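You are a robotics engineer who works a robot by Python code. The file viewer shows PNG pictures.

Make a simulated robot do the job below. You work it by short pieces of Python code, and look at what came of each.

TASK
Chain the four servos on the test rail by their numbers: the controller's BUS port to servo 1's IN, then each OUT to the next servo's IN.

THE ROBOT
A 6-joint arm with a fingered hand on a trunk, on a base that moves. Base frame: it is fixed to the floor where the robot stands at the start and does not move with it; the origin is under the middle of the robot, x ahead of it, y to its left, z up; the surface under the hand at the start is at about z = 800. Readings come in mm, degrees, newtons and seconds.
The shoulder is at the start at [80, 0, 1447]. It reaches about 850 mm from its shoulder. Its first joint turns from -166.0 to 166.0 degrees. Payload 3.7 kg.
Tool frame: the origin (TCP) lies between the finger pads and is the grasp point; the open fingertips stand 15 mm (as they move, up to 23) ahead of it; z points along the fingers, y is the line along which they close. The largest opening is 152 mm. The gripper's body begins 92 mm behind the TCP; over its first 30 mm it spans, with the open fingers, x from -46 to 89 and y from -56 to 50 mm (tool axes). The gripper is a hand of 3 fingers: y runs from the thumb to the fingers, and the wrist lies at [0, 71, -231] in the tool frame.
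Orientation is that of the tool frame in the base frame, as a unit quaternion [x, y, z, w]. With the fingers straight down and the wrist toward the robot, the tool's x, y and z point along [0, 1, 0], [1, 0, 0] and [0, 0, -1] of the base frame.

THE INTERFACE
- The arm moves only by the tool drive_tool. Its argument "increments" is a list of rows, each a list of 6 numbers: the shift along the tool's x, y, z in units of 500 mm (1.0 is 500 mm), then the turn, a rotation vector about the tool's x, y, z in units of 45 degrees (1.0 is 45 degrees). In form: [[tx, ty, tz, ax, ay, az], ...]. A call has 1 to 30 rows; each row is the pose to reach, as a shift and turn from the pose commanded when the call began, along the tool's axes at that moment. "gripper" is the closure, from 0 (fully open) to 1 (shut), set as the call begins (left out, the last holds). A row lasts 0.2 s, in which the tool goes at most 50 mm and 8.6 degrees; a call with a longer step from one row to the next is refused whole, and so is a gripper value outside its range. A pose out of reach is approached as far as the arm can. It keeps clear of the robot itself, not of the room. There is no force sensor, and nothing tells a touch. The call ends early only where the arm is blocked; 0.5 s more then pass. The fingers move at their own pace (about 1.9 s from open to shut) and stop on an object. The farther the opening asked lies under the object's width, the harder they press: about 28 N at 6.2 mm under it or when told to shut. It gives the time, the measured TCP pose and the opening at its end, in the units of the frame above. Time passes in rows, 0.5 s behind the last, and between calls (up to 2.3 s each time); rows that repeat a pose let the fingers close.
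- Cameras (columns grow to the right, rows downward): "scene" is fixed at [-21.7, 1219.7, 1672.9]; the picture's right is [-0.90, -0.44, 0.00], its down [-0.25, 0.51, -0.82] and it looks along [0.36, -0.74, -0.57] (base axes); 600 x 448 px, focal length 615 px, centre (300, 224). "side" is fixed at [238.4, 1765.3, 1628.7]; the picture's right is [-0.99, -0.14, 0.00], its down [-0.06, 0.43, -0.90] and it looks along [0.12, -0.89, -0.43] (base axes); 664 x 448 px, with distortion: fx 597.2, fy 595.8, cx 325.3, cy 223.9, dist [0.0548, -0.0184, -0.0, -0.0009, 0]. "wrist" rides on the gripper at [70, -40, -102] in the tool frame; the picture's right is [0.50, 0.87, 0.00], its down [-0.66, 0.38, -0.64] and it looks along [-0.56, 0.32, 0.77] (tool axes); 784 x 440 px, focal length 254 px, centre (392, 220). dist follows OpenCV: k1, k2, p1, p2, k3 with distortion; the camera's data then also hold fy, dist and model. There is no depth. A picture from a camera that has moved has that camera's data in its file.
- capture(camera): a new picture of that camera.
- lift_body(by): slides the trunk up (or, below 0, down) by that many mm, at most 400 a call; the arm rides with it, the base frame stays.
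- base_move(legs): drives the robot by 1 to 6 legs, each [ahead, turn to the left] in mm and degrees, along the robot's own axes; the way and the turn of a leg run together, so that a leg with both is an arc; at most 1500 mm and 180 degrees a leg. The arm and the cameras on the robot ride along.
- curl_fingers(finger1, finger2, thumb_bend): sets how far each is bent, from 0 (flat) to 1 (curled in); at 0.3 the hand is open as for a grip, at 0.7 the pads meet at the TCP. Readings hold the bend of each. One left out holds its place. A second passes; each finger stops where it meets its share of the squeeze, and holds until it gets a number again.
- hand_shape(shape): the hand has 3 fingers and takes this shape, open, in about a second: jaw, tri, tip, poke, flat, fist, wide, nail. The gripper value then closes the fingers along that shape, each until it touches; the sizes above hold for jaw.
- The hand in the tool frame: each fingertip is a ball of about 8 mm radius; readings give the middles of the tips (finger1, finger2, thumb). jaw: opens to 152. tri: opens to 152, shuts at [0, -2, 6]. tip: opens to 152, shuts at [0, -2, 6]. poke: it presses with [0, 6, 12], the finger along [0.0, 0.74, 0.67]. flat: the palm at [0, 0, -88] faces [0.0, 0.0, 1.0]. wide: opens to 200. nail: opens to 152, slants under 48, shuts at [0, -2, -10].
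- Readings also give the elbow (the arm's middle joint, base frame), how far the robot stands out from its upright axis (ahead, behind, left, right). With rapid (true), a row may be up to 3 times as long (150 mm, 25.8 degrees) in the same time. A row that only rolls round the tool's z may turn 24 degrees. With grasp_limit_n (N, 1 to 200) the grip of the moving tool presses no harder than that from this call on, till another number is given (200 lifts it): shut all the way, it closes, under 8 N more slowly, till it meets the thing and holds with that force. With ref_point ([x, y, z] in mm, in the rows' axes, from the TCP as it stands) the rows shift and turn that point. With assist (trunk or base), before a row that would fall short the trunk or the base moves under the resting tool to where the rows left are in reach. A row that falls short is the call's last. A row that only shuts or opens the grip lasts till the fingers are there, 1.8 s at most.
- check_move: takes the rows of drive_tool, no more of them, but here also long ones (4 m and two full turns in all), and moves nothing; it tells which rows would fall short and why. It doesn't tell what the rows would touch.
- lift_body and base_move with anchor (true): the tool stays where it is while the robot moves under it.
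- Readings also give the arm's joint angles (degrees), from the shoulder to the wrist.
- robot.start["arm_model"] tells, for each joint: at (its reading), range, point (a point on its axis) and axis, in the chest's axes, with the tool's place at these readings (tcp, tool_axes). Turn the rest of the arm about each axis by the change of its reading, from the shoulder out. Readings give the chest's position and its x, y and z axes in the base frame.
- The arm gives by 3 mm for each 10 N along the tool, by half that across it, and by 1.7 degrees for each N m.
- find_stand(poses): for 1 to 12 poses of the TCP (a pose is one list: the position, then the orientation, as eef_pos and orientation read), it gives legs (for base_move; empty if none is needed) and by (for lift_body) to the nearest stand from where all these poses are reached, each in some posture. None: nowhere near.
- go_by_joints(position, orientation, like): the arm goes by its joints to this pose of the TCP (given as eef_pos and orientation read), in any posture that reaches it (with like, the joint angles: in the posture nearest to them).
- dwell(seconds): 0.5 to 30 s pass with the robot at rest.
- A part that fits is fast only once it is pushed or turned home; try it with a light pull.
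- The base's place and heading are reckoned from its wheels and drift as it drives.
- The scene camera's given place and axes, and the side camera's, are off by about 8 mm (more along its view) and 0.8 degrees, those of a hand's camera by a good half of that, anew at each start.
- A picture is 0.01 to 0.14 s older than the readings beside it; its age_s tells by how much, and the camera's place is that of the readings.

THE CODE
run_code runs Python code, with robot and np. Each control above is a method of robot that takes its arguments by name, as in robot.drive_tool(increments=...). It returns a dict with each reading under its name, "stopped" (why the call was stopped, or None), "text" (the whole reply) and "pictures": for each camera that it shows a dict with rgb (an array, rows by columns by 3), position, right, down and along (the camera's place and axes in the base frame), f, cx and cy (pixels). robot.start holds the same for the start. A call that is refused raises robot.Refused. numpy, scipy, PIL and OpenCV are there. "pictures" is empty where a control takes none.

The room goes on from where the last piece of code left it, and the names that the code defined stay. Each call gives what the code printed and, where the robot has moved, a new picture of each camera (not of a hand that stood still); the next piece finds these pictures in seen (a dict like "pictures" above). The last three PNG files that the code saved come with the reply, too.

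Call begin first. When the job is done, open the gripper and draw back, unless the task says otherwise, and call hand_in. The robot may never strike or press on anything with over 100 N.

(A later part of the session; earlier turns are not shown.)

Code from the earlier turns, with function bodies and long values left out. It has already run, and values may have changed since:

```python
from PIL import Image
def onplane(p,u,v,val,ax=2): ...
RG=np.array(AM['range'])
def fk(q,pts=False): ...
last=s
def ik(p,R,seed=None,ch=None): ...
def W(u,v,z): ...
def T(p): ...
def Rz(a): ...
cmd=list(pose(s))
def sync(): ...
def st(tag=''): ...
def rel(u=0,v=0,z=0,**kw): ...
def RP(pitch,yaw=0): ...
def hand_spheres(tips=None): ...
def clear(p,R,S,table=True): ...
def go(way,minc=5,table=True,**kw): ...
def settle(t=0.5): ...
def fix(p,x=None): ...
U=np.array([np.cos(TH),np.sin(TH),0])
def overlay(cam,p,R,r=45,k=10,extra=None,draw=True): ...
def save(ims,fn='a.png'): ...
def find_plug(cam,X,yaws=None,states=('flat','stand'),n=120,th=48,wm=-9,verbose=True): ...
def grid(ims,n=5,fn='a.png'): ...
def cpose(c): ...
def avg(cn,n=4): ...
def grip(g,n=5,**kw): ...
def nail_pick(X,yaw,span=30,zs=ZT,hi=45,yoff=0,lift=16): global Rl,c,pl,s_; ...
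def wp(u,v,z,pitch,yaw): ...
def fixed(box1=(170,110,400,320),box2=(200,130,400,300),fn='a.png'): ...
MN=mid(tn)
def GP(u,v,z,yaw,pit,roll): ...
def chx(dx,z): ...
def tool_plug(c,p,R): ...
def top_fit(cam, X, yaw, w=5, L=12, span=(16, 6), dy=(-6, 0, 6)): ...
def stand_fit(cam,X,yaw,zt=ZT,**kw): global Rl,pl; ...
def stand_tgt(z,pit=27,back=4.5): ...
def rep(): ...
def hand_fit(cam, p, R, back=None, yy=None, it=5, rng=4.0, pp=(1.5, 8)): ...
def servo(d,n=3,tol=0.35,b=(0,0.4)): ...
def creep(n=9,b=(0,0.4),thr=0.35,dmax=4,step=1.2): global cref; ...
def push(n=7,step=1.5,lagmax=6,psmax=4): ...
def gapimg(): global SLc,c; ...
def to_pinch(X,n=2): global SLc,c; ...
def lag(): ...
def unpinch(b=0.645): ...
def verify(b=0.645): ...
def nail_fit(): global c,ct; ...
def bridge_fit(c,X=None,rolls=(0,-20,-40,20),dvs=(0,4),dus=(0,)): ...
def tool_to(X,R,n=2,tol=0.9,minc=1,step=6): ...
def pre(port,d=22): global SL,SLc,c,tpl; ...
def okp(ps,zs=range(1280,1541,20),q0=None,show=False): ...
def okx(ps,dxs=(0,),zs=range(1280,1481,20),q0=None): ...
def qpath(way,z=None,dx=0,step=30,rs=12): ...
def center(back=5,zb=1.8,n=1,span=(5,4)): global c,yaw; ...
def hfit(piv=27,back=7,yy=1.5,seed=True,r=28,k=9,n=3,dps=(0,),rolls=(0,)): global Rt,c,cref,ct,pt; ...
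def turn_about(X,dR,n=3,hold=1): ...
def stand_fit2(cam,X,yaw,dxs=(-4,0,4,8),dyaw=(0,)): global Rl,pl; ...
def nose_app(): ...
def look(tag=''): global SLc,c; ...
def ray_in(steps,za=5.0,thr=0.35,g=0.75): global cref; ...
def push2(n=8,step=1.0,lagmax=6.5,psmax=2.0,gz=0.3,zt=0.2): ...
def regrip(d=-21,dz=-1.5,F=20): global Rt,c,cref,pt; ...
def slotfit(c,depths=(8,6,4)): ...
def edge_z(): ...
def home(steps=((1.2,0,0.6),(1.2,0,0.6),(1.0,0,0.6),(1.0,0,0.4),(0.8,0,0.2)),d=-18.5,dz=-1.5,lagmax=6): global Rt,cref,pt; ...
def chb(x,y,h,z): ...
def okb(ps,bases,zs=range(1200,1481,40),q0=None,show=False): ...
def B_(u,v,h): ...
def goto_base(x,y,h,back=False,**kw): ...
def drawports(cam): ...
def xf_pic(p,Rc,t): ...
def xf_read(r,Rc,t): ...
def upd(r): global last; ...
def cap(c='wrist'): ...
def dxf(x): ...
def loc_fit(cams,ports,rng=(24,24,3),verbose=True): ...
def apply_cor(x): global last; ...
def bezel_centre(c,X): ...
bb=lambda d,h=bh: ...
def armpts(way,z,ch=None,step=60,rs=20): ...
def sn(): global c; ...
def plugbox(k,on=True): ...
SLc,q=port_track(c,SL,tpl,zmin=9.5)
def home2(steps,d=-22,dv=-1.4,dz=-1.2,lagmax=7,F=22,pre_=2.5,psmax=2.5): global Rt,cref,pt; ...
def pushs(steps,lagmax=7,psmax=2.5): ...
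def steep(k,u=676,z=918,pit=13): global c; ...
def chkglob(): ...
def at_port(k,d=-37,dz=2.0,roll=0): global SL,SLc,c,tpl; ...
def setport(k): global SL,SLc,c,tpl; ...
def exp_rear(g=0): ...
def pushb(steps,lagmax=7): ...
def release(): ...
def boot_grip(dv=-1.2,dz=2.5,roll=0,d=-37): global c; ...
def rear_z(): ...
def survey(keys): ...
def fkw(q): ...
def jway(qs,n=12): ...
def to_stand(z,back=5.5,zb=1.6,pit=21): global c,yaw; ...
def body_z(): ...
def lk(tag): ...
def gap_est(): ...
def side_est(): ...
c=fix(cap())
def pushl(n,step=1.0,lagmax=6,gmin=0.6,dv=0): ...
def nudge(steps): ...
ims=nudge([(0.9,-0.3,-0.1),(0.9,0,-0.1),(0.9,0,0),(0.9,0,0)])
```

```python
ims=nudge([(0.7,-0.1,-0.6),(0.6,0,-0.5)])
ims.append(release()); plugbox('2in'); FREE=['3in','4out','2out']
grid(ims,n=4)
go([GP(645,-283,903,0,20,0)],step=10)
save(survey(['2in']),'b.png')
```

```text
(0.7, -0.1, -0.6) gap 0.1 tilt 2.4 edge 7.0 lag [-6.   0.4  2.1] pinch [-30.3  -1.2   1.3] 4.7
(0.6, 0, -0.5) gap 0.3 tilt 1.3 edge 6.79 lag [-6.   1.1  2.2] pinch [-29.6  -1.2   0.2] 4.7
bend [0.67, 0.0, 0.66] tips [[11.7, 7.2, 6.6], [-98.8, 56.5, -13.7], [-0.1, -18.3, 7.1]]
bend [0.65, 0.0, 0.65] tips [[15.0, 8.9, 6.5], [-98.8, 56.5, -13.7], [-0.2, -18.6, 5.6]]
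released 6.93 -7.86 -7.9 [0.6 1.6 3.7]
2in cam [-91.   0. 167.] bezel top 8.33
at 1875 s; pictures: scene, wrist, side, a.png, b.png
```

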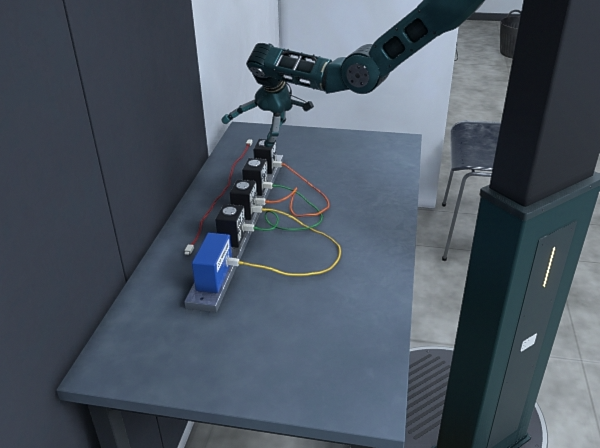

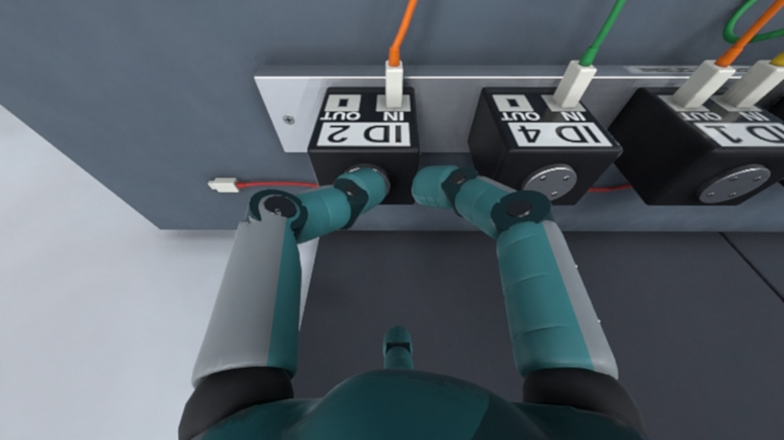

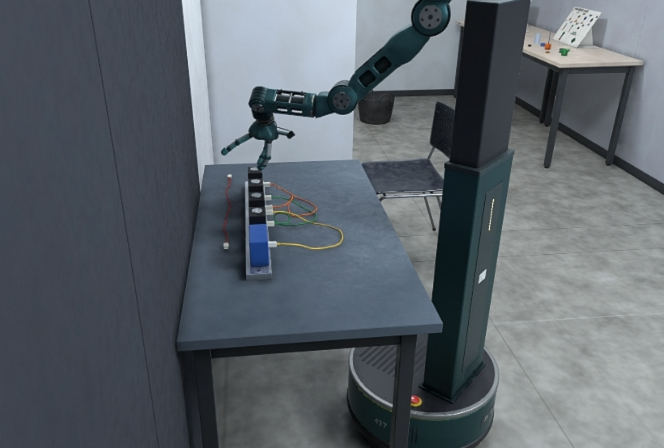

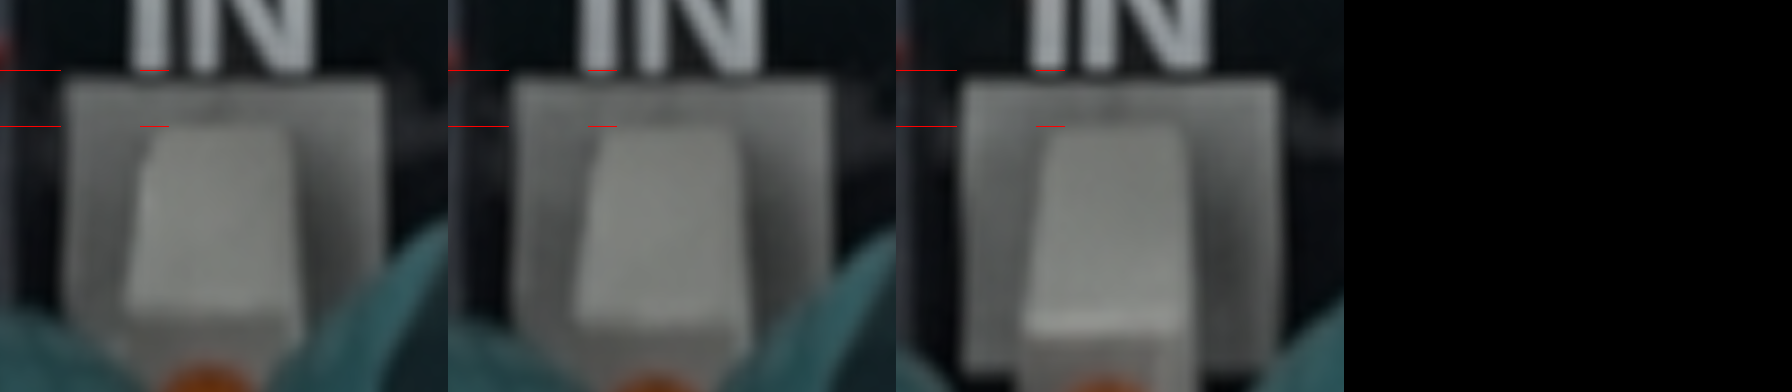

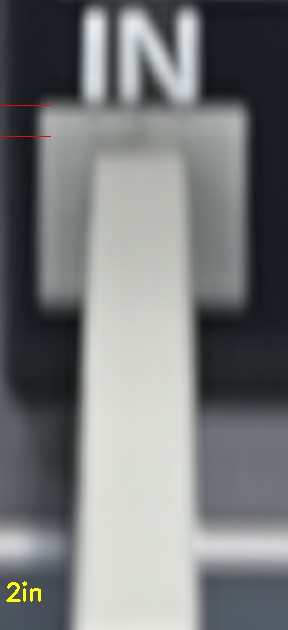

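```python
import inspect, types
names=[k for k,v in globals().items() if isinstance(v,types.FunctionType)]
print(names)
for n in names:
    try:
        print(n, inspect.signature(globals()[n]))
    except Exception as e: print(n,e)
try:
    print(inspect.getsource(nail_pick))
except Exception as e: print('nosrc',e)
st()
```

```text
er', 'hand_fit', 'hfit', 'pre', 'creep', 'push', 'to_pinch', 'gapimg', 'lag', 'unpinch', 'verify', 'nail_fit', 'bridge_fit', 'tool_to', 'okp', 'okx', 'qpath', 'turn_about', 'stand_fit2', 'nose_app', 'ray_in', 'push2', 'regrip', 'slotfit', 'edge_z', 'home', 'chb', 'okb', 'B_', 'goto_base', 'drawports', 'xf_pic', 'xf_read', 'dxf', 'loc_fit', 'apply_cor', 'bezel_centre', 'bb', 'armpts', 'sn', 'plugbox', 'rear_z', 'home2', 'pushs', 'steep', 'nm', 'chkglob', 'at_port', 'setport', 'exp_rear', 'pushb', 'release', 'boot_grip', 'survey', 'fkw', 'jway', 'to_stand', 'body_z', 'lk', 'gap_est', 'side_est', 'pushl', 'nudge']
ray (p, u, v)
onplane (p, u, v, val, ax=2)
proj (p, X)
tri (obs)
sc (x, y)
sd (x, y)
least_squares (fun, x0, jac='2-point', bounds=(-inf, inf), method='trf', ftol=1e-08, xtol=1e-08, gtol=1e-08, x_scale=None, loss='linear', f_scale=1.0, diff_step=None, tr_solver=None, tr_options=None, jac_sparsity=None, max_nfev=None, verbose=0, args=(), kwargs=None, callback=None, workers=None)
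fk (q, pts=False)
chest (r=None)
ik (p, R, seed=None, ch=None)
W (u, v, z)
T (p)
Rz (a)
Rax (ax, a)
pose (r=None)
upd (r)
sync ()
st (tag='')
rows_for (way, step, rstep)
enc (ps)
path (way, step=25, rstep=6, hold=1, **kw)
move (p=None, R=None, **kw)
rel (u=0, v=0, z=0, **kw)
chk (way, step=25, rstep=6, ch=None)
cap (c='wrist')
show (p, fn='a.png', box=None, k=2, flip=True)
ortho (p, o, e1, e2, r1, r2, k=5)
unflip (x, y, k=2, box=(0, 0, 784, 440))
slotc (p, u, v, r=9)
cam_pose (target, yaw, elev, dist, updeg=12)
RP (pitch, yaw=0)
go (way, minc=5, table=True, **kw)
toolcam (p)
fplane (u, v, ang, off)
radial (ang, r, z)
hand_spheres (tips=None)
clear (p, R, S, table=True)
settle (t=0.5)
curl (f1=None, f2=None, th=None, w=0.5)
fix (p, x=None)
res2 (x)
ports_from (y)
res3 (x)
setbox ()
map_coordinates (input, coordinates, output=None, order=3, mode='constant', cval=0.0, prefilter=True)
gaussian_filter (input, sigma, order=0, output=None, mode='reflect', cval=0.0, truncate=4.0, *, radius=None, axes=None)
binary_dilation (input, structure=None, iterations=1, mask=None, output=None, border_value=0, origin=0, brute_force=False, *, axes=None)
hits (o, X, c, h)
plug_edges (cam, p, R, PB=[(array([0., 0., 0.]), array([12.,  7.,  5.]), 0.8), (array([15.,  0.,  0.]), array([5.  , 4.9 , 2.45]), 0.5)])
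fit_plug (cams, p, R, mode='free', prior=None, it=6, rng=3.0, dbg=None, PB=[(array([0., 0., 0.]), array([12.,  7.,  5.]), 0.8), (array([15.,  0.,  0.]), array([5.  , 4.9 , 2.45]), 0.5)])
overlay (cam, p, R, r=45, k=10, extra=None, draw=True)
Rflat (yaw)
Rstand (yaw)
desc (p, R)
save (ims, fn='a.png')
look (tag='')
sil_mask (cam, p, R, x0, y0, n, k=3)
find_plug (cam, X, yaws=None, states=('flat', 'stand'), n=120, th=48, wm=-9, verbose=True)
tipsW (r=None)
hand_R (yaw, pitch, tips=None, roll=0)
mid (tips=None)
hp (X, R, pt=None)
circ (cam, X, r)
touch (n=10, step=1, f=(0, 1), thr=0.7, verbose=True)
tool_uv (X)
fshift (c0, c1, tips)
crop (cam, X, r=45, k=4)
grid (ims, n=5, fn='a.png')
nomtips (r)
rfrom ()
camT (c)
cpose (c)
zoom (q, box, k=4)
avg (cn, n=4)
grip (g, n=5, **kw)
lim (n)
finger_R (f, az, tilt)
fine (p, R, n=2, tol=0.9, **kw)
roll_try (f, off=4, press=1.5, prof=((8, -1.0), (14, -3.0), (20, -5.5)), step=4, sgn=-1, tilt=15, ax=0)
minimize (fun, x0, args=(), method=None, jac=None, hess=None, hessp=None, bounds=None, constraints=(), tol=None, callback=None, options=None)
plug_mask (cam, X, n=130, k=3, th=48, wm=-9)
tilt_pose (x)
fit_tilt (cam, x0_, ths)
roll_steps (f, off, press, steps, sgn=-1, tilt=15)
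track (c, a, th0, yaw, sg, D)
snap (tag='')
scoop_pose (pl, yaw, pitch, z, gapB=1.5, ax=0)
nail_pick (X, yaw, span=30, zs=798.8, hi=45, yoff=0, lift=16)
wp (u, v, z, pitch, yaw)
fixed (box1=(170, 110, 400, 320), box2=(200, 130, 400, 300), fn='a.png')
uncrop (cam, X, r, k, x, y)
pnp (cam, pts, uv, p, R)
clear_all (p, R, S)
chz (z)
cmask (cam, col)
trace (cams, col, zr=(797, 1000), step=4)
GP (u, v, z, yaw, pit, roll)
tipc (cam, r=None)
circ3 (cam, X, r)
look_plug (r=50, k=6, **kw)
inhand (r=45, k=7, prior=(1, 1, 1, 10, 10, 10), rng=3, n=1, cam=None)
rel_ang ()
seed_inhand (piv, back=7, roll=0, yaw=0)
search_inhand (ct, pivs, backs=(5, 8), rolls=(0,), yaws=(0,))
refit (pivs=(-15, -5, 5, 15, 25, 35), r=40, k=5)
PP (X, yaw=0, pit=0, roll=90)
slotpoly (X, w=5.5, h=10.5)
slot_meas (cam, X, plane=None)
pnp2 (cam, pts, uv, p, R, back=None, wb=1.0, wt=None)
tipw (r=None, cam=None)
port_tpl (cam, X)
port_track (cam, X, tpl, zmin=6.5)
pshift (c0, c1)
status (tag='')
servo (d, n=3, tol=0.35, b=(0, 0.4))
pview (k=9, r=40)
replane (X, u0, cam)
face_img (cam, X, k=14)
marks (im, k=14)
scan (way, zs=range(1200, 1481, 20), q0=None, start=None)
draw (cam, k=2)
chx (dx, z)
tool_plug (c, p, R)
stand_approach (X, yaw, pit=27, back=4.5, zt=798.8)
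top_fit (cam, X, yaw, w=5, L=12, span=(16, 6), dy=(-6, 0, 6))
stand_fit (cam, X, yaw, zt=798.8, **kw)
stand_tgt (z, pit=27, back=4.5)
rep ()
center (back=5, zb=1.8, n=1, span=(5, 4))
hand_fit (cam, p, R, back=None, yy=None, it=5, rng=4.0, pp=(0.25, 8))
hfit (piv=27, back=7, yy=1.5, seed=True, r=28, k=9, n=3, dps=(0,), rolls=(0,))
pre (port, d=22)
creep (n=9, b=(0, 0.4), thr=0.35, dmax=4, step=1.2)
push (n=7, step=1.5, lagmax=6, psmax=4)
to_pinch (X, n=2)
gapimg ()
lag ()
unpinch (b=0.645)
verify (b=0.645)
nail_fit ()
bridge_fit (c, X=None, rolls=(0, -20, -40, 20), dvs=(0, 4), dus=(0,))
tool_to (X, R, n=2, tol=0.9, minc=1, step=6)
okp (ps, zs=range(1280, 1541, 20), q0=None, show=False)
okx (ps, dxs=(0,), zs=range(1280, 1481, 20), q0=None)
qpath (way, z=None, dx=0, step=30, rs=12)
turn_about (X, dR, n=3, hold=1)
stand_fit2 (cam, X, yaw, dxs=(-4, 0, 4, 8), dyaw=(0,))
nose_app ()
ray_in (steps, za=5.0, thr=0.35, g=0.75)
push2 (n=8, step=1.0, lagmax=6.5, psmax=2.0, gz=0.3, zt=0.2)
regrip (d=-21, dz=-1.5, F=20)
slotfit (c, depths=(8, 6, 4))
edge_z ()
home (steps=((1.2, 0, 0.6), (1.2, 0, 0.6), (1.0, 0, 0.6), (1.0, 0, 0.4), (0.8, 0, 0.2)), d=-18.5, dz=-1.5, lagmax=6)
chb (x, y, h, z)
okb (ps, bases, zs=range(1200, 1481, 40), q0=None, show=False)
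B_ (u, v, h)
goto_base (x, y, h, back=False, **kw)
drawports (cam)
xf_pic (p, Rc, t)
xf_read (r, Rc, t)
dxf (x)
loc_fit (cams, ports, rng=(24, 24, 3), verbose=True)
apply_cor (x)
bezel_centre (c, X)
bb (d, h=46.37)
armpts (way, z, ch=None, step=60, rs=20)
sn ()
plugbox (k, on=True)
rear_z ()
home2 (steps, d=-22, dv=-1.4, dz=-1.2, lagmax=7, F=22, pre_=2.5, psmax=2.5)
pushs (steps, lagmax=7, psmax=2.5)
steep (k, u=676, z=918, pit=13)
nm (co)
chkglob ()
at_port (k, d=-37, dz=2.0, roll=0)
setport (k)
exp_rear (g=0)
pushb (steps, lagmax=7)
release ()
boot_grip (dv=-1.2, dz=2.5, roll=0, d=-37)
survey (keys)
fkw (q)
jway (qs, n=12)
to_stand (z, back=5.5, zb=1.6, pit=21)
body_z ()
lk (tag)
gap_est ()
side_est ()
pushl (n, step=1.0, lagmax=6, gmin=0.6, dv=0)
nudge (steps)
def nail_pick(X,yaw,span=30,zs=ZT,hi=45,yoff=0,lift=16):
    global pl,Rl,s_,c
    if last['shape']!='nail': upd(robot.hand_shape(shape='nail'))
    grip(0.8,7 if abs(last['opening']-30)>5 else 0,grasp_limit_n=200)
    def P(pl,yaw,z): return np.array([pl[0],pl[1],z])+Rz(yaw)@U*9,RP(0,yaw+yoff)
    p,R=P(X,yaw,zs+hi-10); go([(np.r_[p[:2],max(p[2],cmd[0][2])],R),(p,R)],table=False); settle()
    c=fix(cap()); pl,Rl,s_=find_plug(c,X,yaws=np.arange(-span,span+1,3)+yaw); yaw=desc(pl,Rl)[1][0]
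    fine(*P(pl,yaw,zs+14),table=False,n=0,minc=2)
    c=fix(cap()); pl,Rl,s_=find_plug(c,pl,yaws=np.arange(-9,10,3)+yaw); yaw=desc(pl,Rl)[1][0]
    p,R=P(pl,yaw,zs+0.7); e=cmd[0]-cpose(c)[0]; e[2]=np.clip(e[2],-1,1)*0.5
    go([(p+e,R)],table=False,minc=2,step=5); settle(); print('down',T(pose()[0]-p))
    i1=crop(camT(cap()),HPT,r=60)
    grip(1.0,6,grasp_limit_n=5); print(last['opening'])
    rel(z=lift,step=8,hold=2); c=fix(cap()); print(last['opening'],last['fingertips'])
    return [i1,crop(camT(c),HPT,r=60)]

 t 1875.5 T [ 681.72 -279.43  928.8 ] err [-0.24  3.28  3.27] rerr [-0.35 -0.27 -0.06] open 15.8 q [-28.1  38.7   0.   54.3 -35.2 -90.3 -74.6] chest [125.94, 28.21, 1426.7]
at 1875 s; pictures: none, as the robot has not moved
```

```python
chkglob()
go([GP(640,-250,990,0,15,0),GP(640,-100,1010,0,15,0)],step=25); settle(); st()
c=fix(avg('wrist',2)); Image.fromarray(drawports(c)).save('b.png')
fixed(box1=(150,100,400,330),box2=(170,110,420,300),fn='a.png')
print(last['robot x, y, heading'])
```

```text
Traceback (most recent call last):
  File "code381", line 2, in <module>
    go([GP(640,-250,990,0,15,0),GP(640,-100,1010,0,15,0)],step=25); settle(); st()
    ~~^^^^^^^^^^^^^^^^^^^^^^^^^^^^^^^^^^^^^^^^^^^^^^^^^^^^^^^^^^^^
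  File "code16", line 36, in go
    if worst>1: raise RuntimeError(f'unreachable {worst} {q}')
                ^^^^^^^^^^^^^^^^^^^^^^^^^^^^^^^^^^^^^^^^^^^^^^
RuntimeError: unreachable 30.281537322691843 [ -48.58   25.01    0.     94.28  -39.73 -115.    -74.33]
at 1875 s; pictures: none, as the robot has not moved
```

```python
print(RG)
go([GP(640,-270,975,0,22,0)],step=25); settle(); st()
c=fix(avg('wrist',2)); Image.fromarray(drawports(c)).save('b.png')
fixed(box1=(150,100,400,330),box2=(170,110,420,300),fn='a.png')
print(last['robot x, y, heading'])
```

```text
[[-164.  164.]
 [ -15.  124.]
 [   0.    0.]
 [  20.  147.]
 [-164.  164.]
 [-115.   55.]
 [-172.  172.]]
 t 1877.1 T [ 642.74 -268.43  986.1 ] err [-1.97  1.57  2.73] rerr [-0.26  0.16  0.1 ] open 15.8 q [ -26.6   25.3    0.    90.   -32.9 -101.3  -83.4] chest [126.24, 28.31, 1426.7]
[128.2, 27.9, -30.26]
at 1877 s; pictures: scene, wrist, side, b.png, a.png
```

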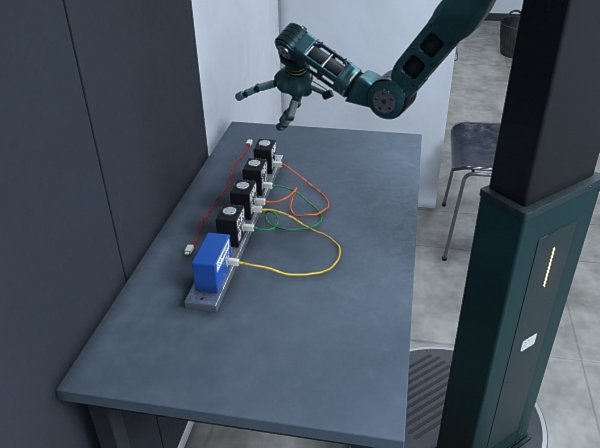

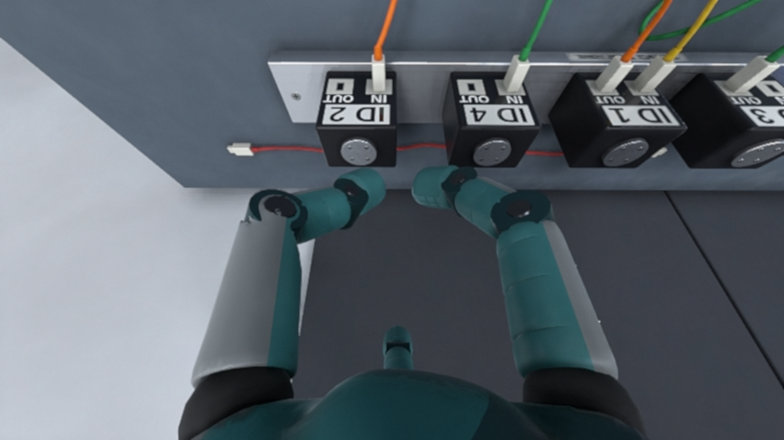

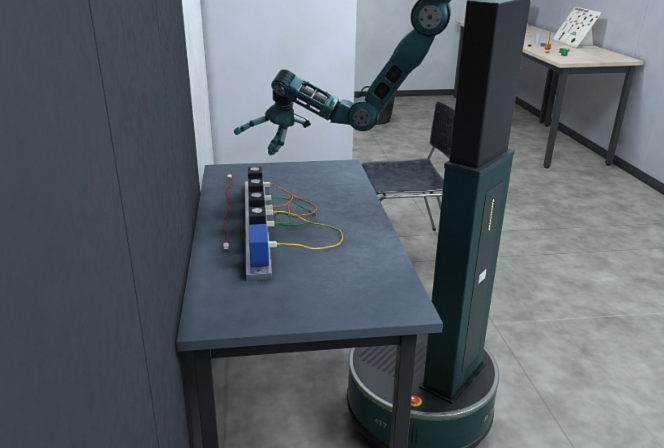

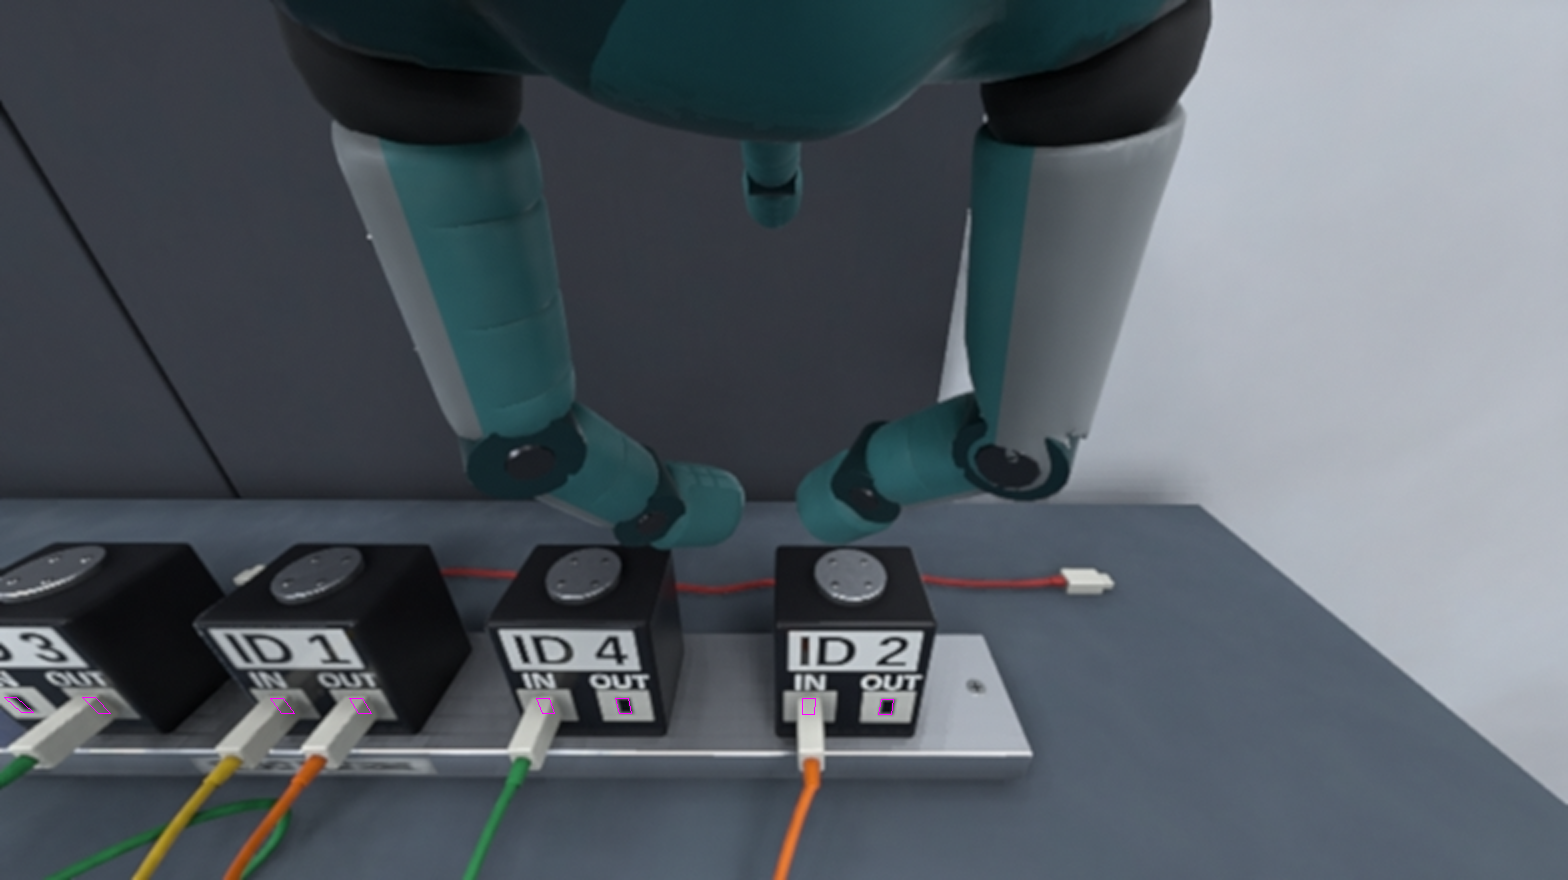

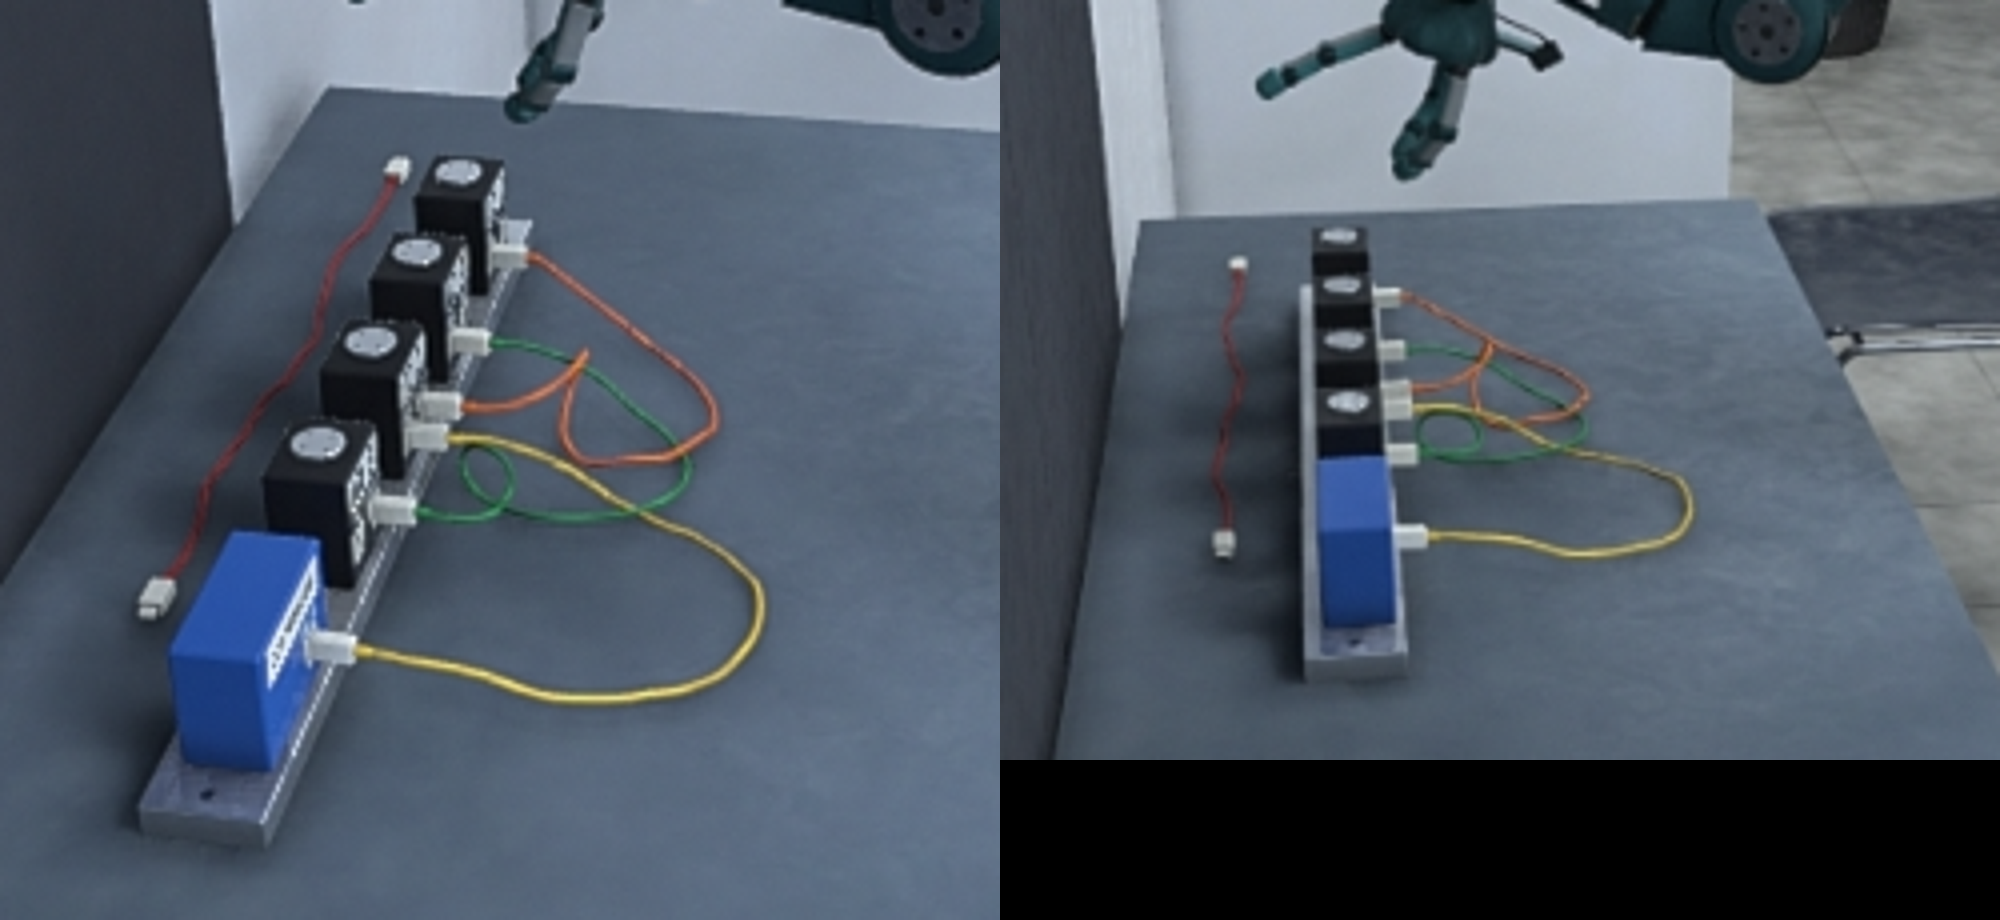

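```python
cs,cd=cap('scene'),cap('side')
print(T(onplane(cs,189,249.5,804)),T(onplane(cd,226,245.75,804)), T(onplane(cs,249.5,142.5,804)),T(onplane(cd,229.7,176,804)))
print(T(onplane(c,(1568-1087)/2,(880-581)/2,804)),T(onplane(c,(1568-248)/2,(880-576)/2,804)))
def NP(X,yaw,z,yoff=0): return np.array([X[0],X[1],z])+Rz(yaw)@U*9,RP(0,yaw+yoff)
X=W(771,100,804)
for yo in (0,-20):
  ps=[NP(X,90,z,yo) for z in (950,850,799)]
  okb(ps,[(128,28,-30),(128,28,0),(120,100,0),(120,150,16),(148,197,46),(100,220,16)],zs=range(1180,1421,40))
print(robot.start['text'][:1500])
```

```text
[773.32  90.98 804.  ] [782.26  40.23 804.  ] [ 770.05 -467.79  804.  ] [ 775.68 -540.07  804.  ]
[ 787.82 -479.16  804.  ] [791.21  97.48 804.  ]
(128, 28, -30) [(1180, 'ok21'), (1220, 'ok16'), (1260, 2), (1300, 14), (1340, 28), (1380, 45), (1420, 64)]
(128, 28, 0) [(1180, 'ok15'), (1220, 'ok19'), (1260, 'ok23'), (1300, 'ok14'), (1340, 8), (1380, 24), (1420, 43)]
(120, 100, 0) [(1180, 'ok11'), (1220, 'ok16'), (1260, 'ok21'), (1300, 'ok26'), (1340, 'ok20'), (1380, 5), (1420, 24)]
(120, 150, 16) [(1180, 'ok9'), (1220, 'ok14'), (1260, 'ok17'), (1300, 'ok19'), (1340, 'ok21'), (1380, 'ok19'), (1420, 8)]
(148, 197, 46) [(1180, 'ok6'), (1220, 'ok7'), (1260, 'ok9'), (1300, 'ok10'), (1340, 'ok12'), (1380, 'ok14'), (1420, 'ok16')]
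(100, 220, 16) [(1180, 'ok8'), (1220, 'ok9'), (1260, 'ok11'), (1300, 'ok12'), (1340, 'ok14'), (1380, 'ok16'), (1420, 9)]
(128, 28, -30) [(1180, 'ok3'), (1220, 7), (1260, 16), (1300, 27), (1340, 41), (1380, 57), (1420, 75)]
(128, 28, 0) [(1180, 'ok9'), (1220, 'ok13'), (1260, 'ok11'), (1300, 7), (1340, 21), (1380, 37), (1420, 55)]
(120, 100, 0) [(1180, 'ok7'), (1220, 'ok11'), (1260, 'ok15'), (1300, 'ok20'), (1340, 1), (1380, 17), (1420, 35)]
(120, 150, 16) [(1180, 'ok5'), (1220, 'ok9'), (1260, 'ok14'), (1300, 'ok19'), (1340, 'ok24'), (1380, 'ok1'), (1420, 19)]
(148, 197, 46) [(1180, 'ok3'), (1220, 'ok8'), (1260, 'ok13'), (1300, 'ok18'), (1340, 'ok24'), (1380, 'ok28'), (1420, 'ok1')]
(100, 220, 16) [(1180, 'ok8'), (1220, 'ok12'), (1260, 'ok17'), (1300, 'ok22'), (1340, 'ok27'), (1380, 'ok4'), (1420, 18)]
time_s: 0.0
eef_pos: [515.3, -145.1, 922.3]
orientation: [0.707, 0.707, -0.001, 0.0]
opening: 151.8
shape: jaw
bend: [0.3, 0.3, 0.3]
fingertips: [[73.1, 41.6, 5.2], [-73.2, 42.4, 6.5], [-0.5, -83.8, 5.9]]
joint angles: [15.9, 48.6, 0.0, 28.1, -11.2, -115.2, -17.1]
elbow: [347.6, -77.2, 1248.3]
trunk travel left (down, up): [-808.0, 32.0]
robot x, y, heading: [1.0, 0.7, 0.0]
stands out: [643.0, 268.0, 304.0, 304.0]
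chest position: [-0.1, -0.2, 1448.1]
chest axes: [[1.0, 0.0, 0.0], [0.0, 1.0, 0.0001], [0.0, -0.0001, 1.0]]
at 1877 s; pictures: none, as the robot has not moved
```

```python
X=W(778,96,804)
ps=[NP(X,90,z,0) for z in (950,850,799)]
def armat(ps,b,z):
    ch=chb(*b,z); q=np.array(last['joint angles'],float)
    for j,(p,R) in enumerate(ps):
        for k in range(3): q,e=ik(p,R,q,ch)
        P=np.array(fk(q,True))@ch[1].T+ch[0]
        print(b,z,q.round(0),round(e,1),[T(x).round(0).tolist() for x in P[1:6]])
armat(ps,(128,28,0),1270); armat(ps,(128,28,20),1290); armat(ps,(125,100,16),1330)
okb(ps,[(128,28,10),(128,28,20),(128,28,30),(125,100,16)],zs=range(1220,1421,20))
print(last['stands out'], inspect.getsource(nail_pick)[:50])
S=hand_spheres([[13,7.5,6],[-13,7.5,6],[0,-15,6]])
for yo in (-30,-15,0,15,30): print(yo,clear(*NP(X,90,799.5,yo),S,False))
```

```text
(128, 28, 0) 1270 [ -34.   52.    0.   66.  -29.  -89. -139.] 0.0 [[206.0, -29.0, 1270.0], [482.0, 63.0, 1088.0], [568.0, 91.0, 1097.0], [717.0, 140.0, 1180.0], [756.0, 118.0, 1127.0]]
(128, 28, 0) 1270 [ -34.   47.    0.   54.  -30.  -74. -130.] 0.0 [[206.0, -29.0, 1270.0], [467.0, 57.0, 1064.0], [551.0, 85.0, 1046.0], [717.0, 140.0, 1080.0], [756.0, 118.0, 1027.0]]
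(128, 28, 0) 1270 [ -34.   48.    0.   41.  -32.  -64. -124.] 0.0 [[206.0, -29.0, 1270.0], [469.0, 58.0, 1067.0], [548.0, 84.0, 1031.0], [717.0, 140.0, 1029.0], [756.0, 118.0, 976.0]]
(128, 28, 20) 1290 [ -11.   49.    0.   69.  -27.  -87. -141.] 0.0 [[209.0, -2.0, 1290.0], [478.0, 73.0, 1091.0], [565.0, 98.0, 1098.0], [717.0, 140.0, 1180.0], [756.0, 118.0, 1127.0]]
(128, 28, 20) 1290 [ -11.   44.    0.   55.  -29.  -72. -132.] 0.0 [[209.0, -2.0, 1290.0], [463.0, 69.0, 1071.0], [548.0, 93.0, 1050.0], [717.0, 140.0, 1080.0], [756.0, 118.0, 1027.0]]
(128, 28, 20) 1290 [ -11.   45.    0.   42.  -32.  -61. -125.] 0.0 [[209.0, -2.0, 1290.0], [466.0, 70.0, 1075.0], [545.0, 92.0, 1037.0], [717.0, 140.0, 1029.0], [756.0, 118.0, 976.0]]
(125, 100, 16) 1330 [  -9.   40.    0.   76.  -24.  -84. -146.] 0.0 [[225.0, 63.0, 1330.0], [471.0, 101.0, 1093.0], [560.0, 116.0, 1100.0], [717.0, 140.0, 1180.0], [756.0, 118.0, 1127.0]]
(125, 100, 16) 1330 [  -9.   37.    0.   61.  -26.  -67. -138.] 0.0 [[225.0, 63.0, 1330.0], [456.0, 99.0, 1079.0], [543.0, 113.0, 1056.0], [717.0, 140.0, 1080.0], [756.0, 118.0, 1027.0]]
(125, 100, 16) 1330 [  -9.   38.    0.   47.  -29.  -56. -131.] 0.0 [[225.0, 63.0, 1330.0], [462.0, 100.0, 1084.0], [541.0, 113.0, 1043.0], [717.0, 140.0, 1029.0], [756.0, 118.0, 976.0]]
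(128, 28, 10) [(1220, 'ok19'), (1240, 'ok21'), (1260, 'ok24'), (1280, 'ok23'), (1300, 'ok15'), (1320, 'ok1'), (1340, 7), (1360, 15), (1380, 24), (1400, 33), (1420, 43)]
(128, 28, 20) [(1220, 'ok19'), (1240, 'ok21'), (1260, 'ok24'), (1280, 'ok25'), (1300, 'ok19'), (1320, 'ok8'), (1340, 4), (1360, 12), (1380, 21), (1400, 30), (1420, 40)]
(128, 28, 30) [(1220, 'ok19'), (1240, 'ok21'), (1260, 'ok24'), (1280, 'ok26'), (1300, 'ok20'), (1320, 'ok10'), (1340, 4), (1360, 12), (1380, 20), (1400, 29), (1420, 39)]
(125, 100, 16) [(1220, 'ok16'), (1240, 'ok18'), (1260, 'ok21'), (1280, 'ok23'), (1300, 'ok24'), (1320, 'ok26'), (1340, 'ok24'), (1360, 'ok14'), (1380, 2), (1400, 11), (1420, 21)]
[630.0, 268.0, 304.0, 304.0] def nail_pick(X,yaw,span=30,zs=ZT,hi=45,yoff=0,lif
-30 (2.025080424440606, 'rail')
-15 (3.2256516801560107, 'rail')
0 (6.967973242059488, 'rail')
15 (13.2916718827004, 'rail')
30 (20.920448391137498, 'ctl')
at 1877 s; pictures: none, as the robot has not moved
```

```python
go([GP(570,-240,985,0,30,0)],step=25); settle()
r=upd(robot.base_move(legs=[[0,42]])); settle(); sync(); st(); print(last['robot x, y, heading'])
cams=[]
for g in (GP(560,60,965,15,40,0),GP(560,-130,955,0,40,0)):
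    go([g],step=25); settle(); cams.append(fix(avg('wrist',2)))
x=loc_fit(cams,FREE,rng=(20,20,3))
Image.fromarray(drawports(cams[0])).save('b.png')
```

```text
t 1882.1 T [610.55 133.82 995.5 ] err [0. 0. 0.] rerr [0. 0. 0.] open 15.8 q [ -25.6    9.     0.   115.2  -30.1 -102.6  -83.5] chest [127.26, 26.93, 1425.0]
[127.4, 26.2, 13.74]
coarse [ -2.3 -11.   -1.3] fine [ -2.06 -10.96  -1.21   0.5 ] ['3in', '4out', '3in', '4out', '2out'] [-0.4  0.1  0.1  0.3  0.1 -0.2 -0.  -0.3  0.  -0.3  0.5]
at 1887 s; pictures: scene, wrist, side, b.png
```

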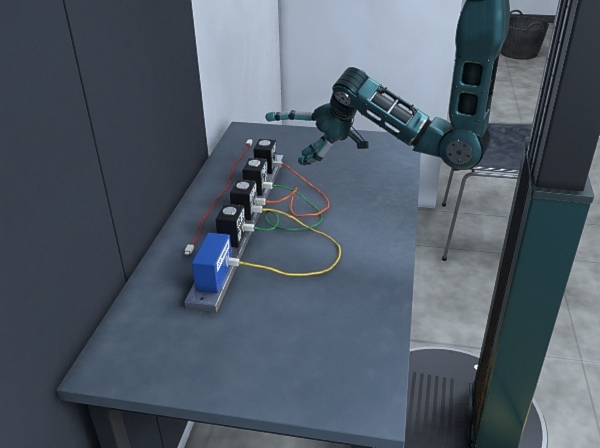

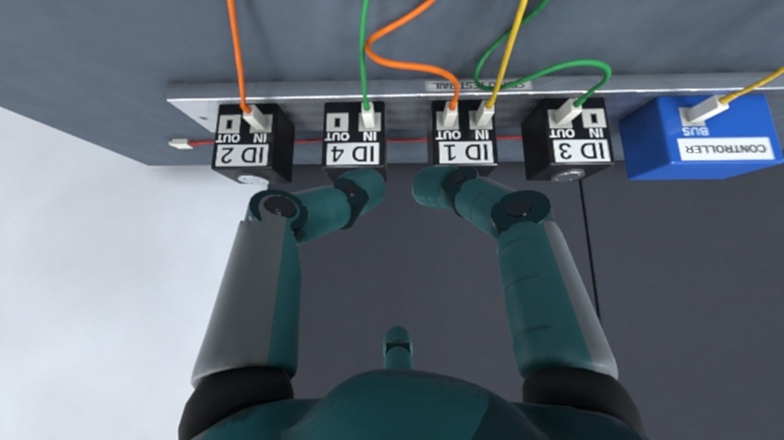

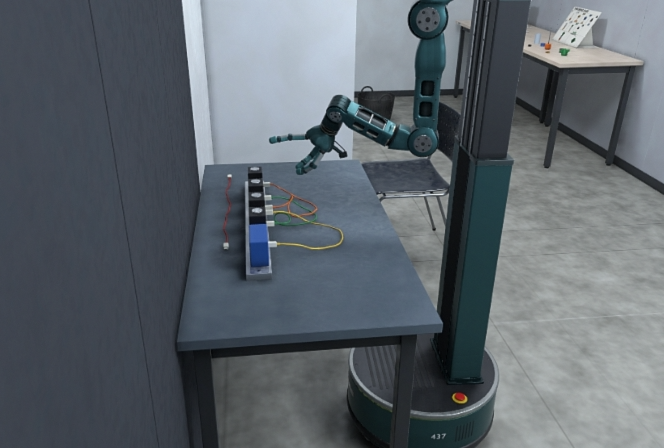

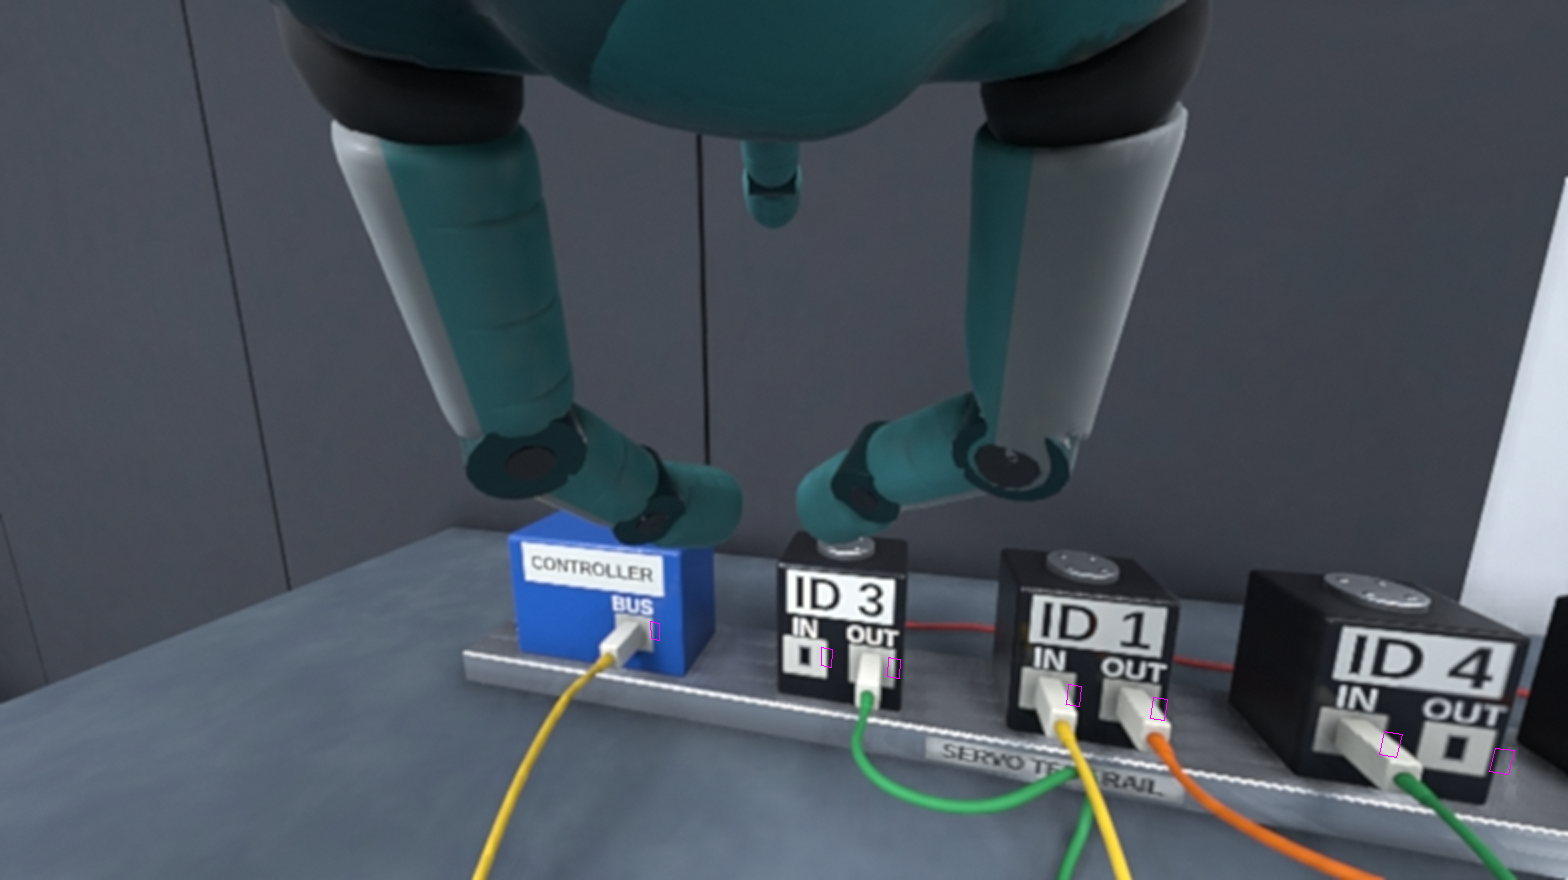

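```python
apply_cor(x)
go([GP(600,-40,1000,10,30,0)],step=25); settle()
upd(robot.hand_shape(shape='nail')); grip(0.8,7,grasp_limit_n=200); print(last['opening'],last['fingertips'])
okp([NP(X,60,990),NP(X,90,950)],zs=range(1260,1441,20))
r=upd(robot.lift_body(by=-100,anchor=True)); settle(); st()
go([wp(680,40,985,10,45),NP(X,90,930)],step=25); settle(); st()
c=fix(avg('wrist',2)); pl,Rl,s_=find_plug(c,X,yaws=np.arange(60,121,3))
save([overlay(c,pl,Rl,r=50,k=8)])
```

```text
base [127.3, 26.6, 12.53]
29.1 [[19.9, 11.6, -10.1], [-20.2, 11.2, -10.9], [0.8, -23.4, -9.9]]
[(1260, 'ok11'), (1280, 'ok13'), (1300, 'ok15'), (1320, 'ok18'), (1340, 'ok20'), (1360, 'ok23'), (1380, 'ok23'), (1400, 'ok18'), (1420, 'ok11'), (1440, 'ok0')]
 t 1895.0 T [ 601.71  -40.11 1009.2 ] err [-1.73 -0.72  0.25] rerr [-0.19 -0.05 -0.4 ] open 29.1 q [  -6.7    7.6    0.   123.8  -37.  -115.   -77.7] chest [126.56, 27.99, 1411.5]
 t 1899.2 T [775.94 105.79 927.9 ] err [-2.06  0.79 -2.1 ] rerr [ 0.15 -0.06 -0.22] open 29.1 q [ -19.7   45.     0.    44.9  -31.4  -63.7 -125.6] chest [126.56, 28.19, 1411.5]
flat [('flat', 0.78), ('stand', 0.59)] [788.32  80.36 803.8 ] [89.52  0.    0.  ] 42 0.18
at 1899 s; pictures: scene, wrist, side, a.png
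```

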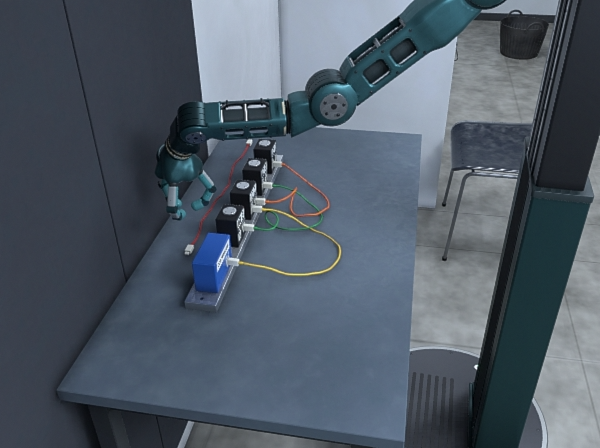

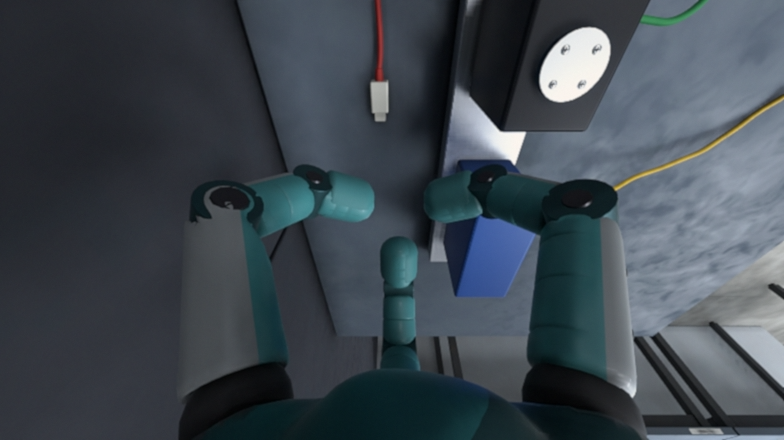

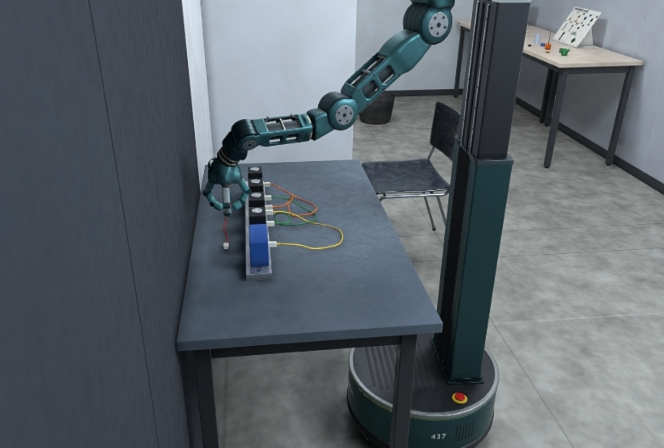

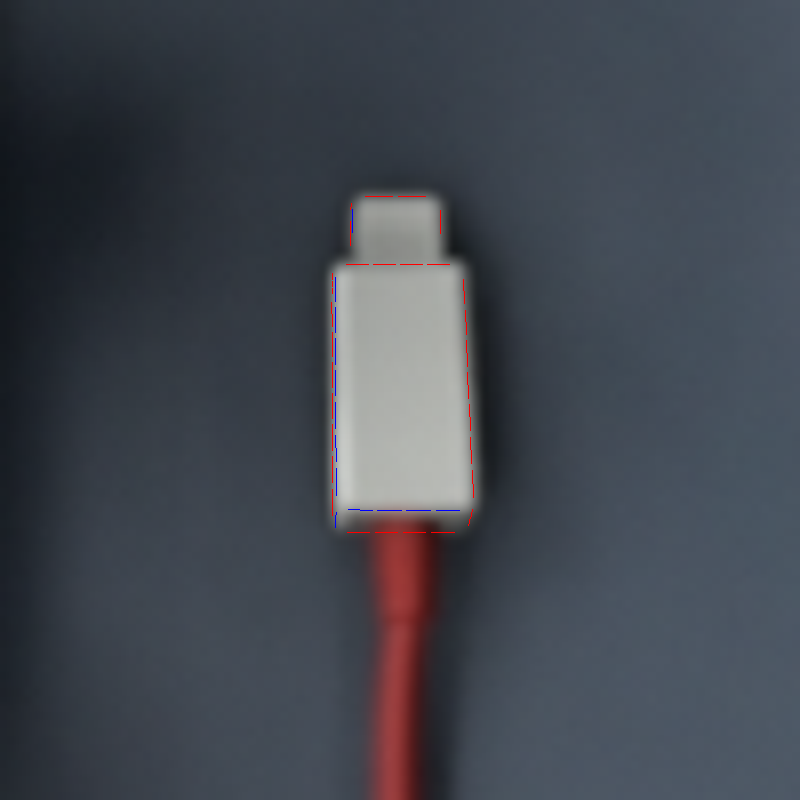

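```python
X=pl.copy()
ps=[NP(X,89.5,z,0) for z in (930,850,799)]
okp(ps,zs=range(1200,1381,20))
S=hand_spheres(); print([clear(p,R,S,False) for p,R in ps])
r=upd(robot.lift_body(by=-140,anchor=True)); settle(); st()
armpts(ps,last['chest position'][2])
```

```text
[(1200, 'ok21'), (1220, 'ok23'), (1240, 'ok25'), (1260, 'ok26'), (1280, 'ok20'), (1300, 'ok11'), (1320, 2), (1340, 10), (1360, 18), (1380, 26)]
[(14.578845677603795, 'wall'), (5.908912134444581, 's3'), (5.906543551407822, 's3')]
 t 1902.4 T [776.11 106.06 927.9 ] err [-1.89  1.06 -2.1 ] rerr [ 0.04 -0.11 -0.22] open 29.1 q [ -19.8   48.5    0.    68.7  -27.9  -87.6 -139.5] chest [126.26, 27.6, 1269.5]
[ -18.   50.    0.   65.  -27.  -86. -140.] 0.0 [[485.0, 61.0, 1079.0], [572.0, 84.0, 1083.0], [727.0, 125.0, 1161.0]]
[ -18.   48.    0.   61.  -28.  -80. -137.] 0.0 [[477.0, 59.0, 1068.0], [565.0, 82.0, 1062.0], [727.0, 125.0, 1121.0]]
[ -18.   47.    0.   55.  -28.  -73. -133.] 0.0 [[473.0, 58.0, 1062.0], [559.0, 81.0, 1044.0], [727.0, 125.0, 1081.0]]
[ -18.   47.    0.   43.  -31.  -63. -127.] 0.0 [[474.0, 58.0, 1064.0], [555.0, 80.0, 1029.0], [727.0, 125.0, 1030.0]]
at 1902 s; pictures: scene, wrist, side
```

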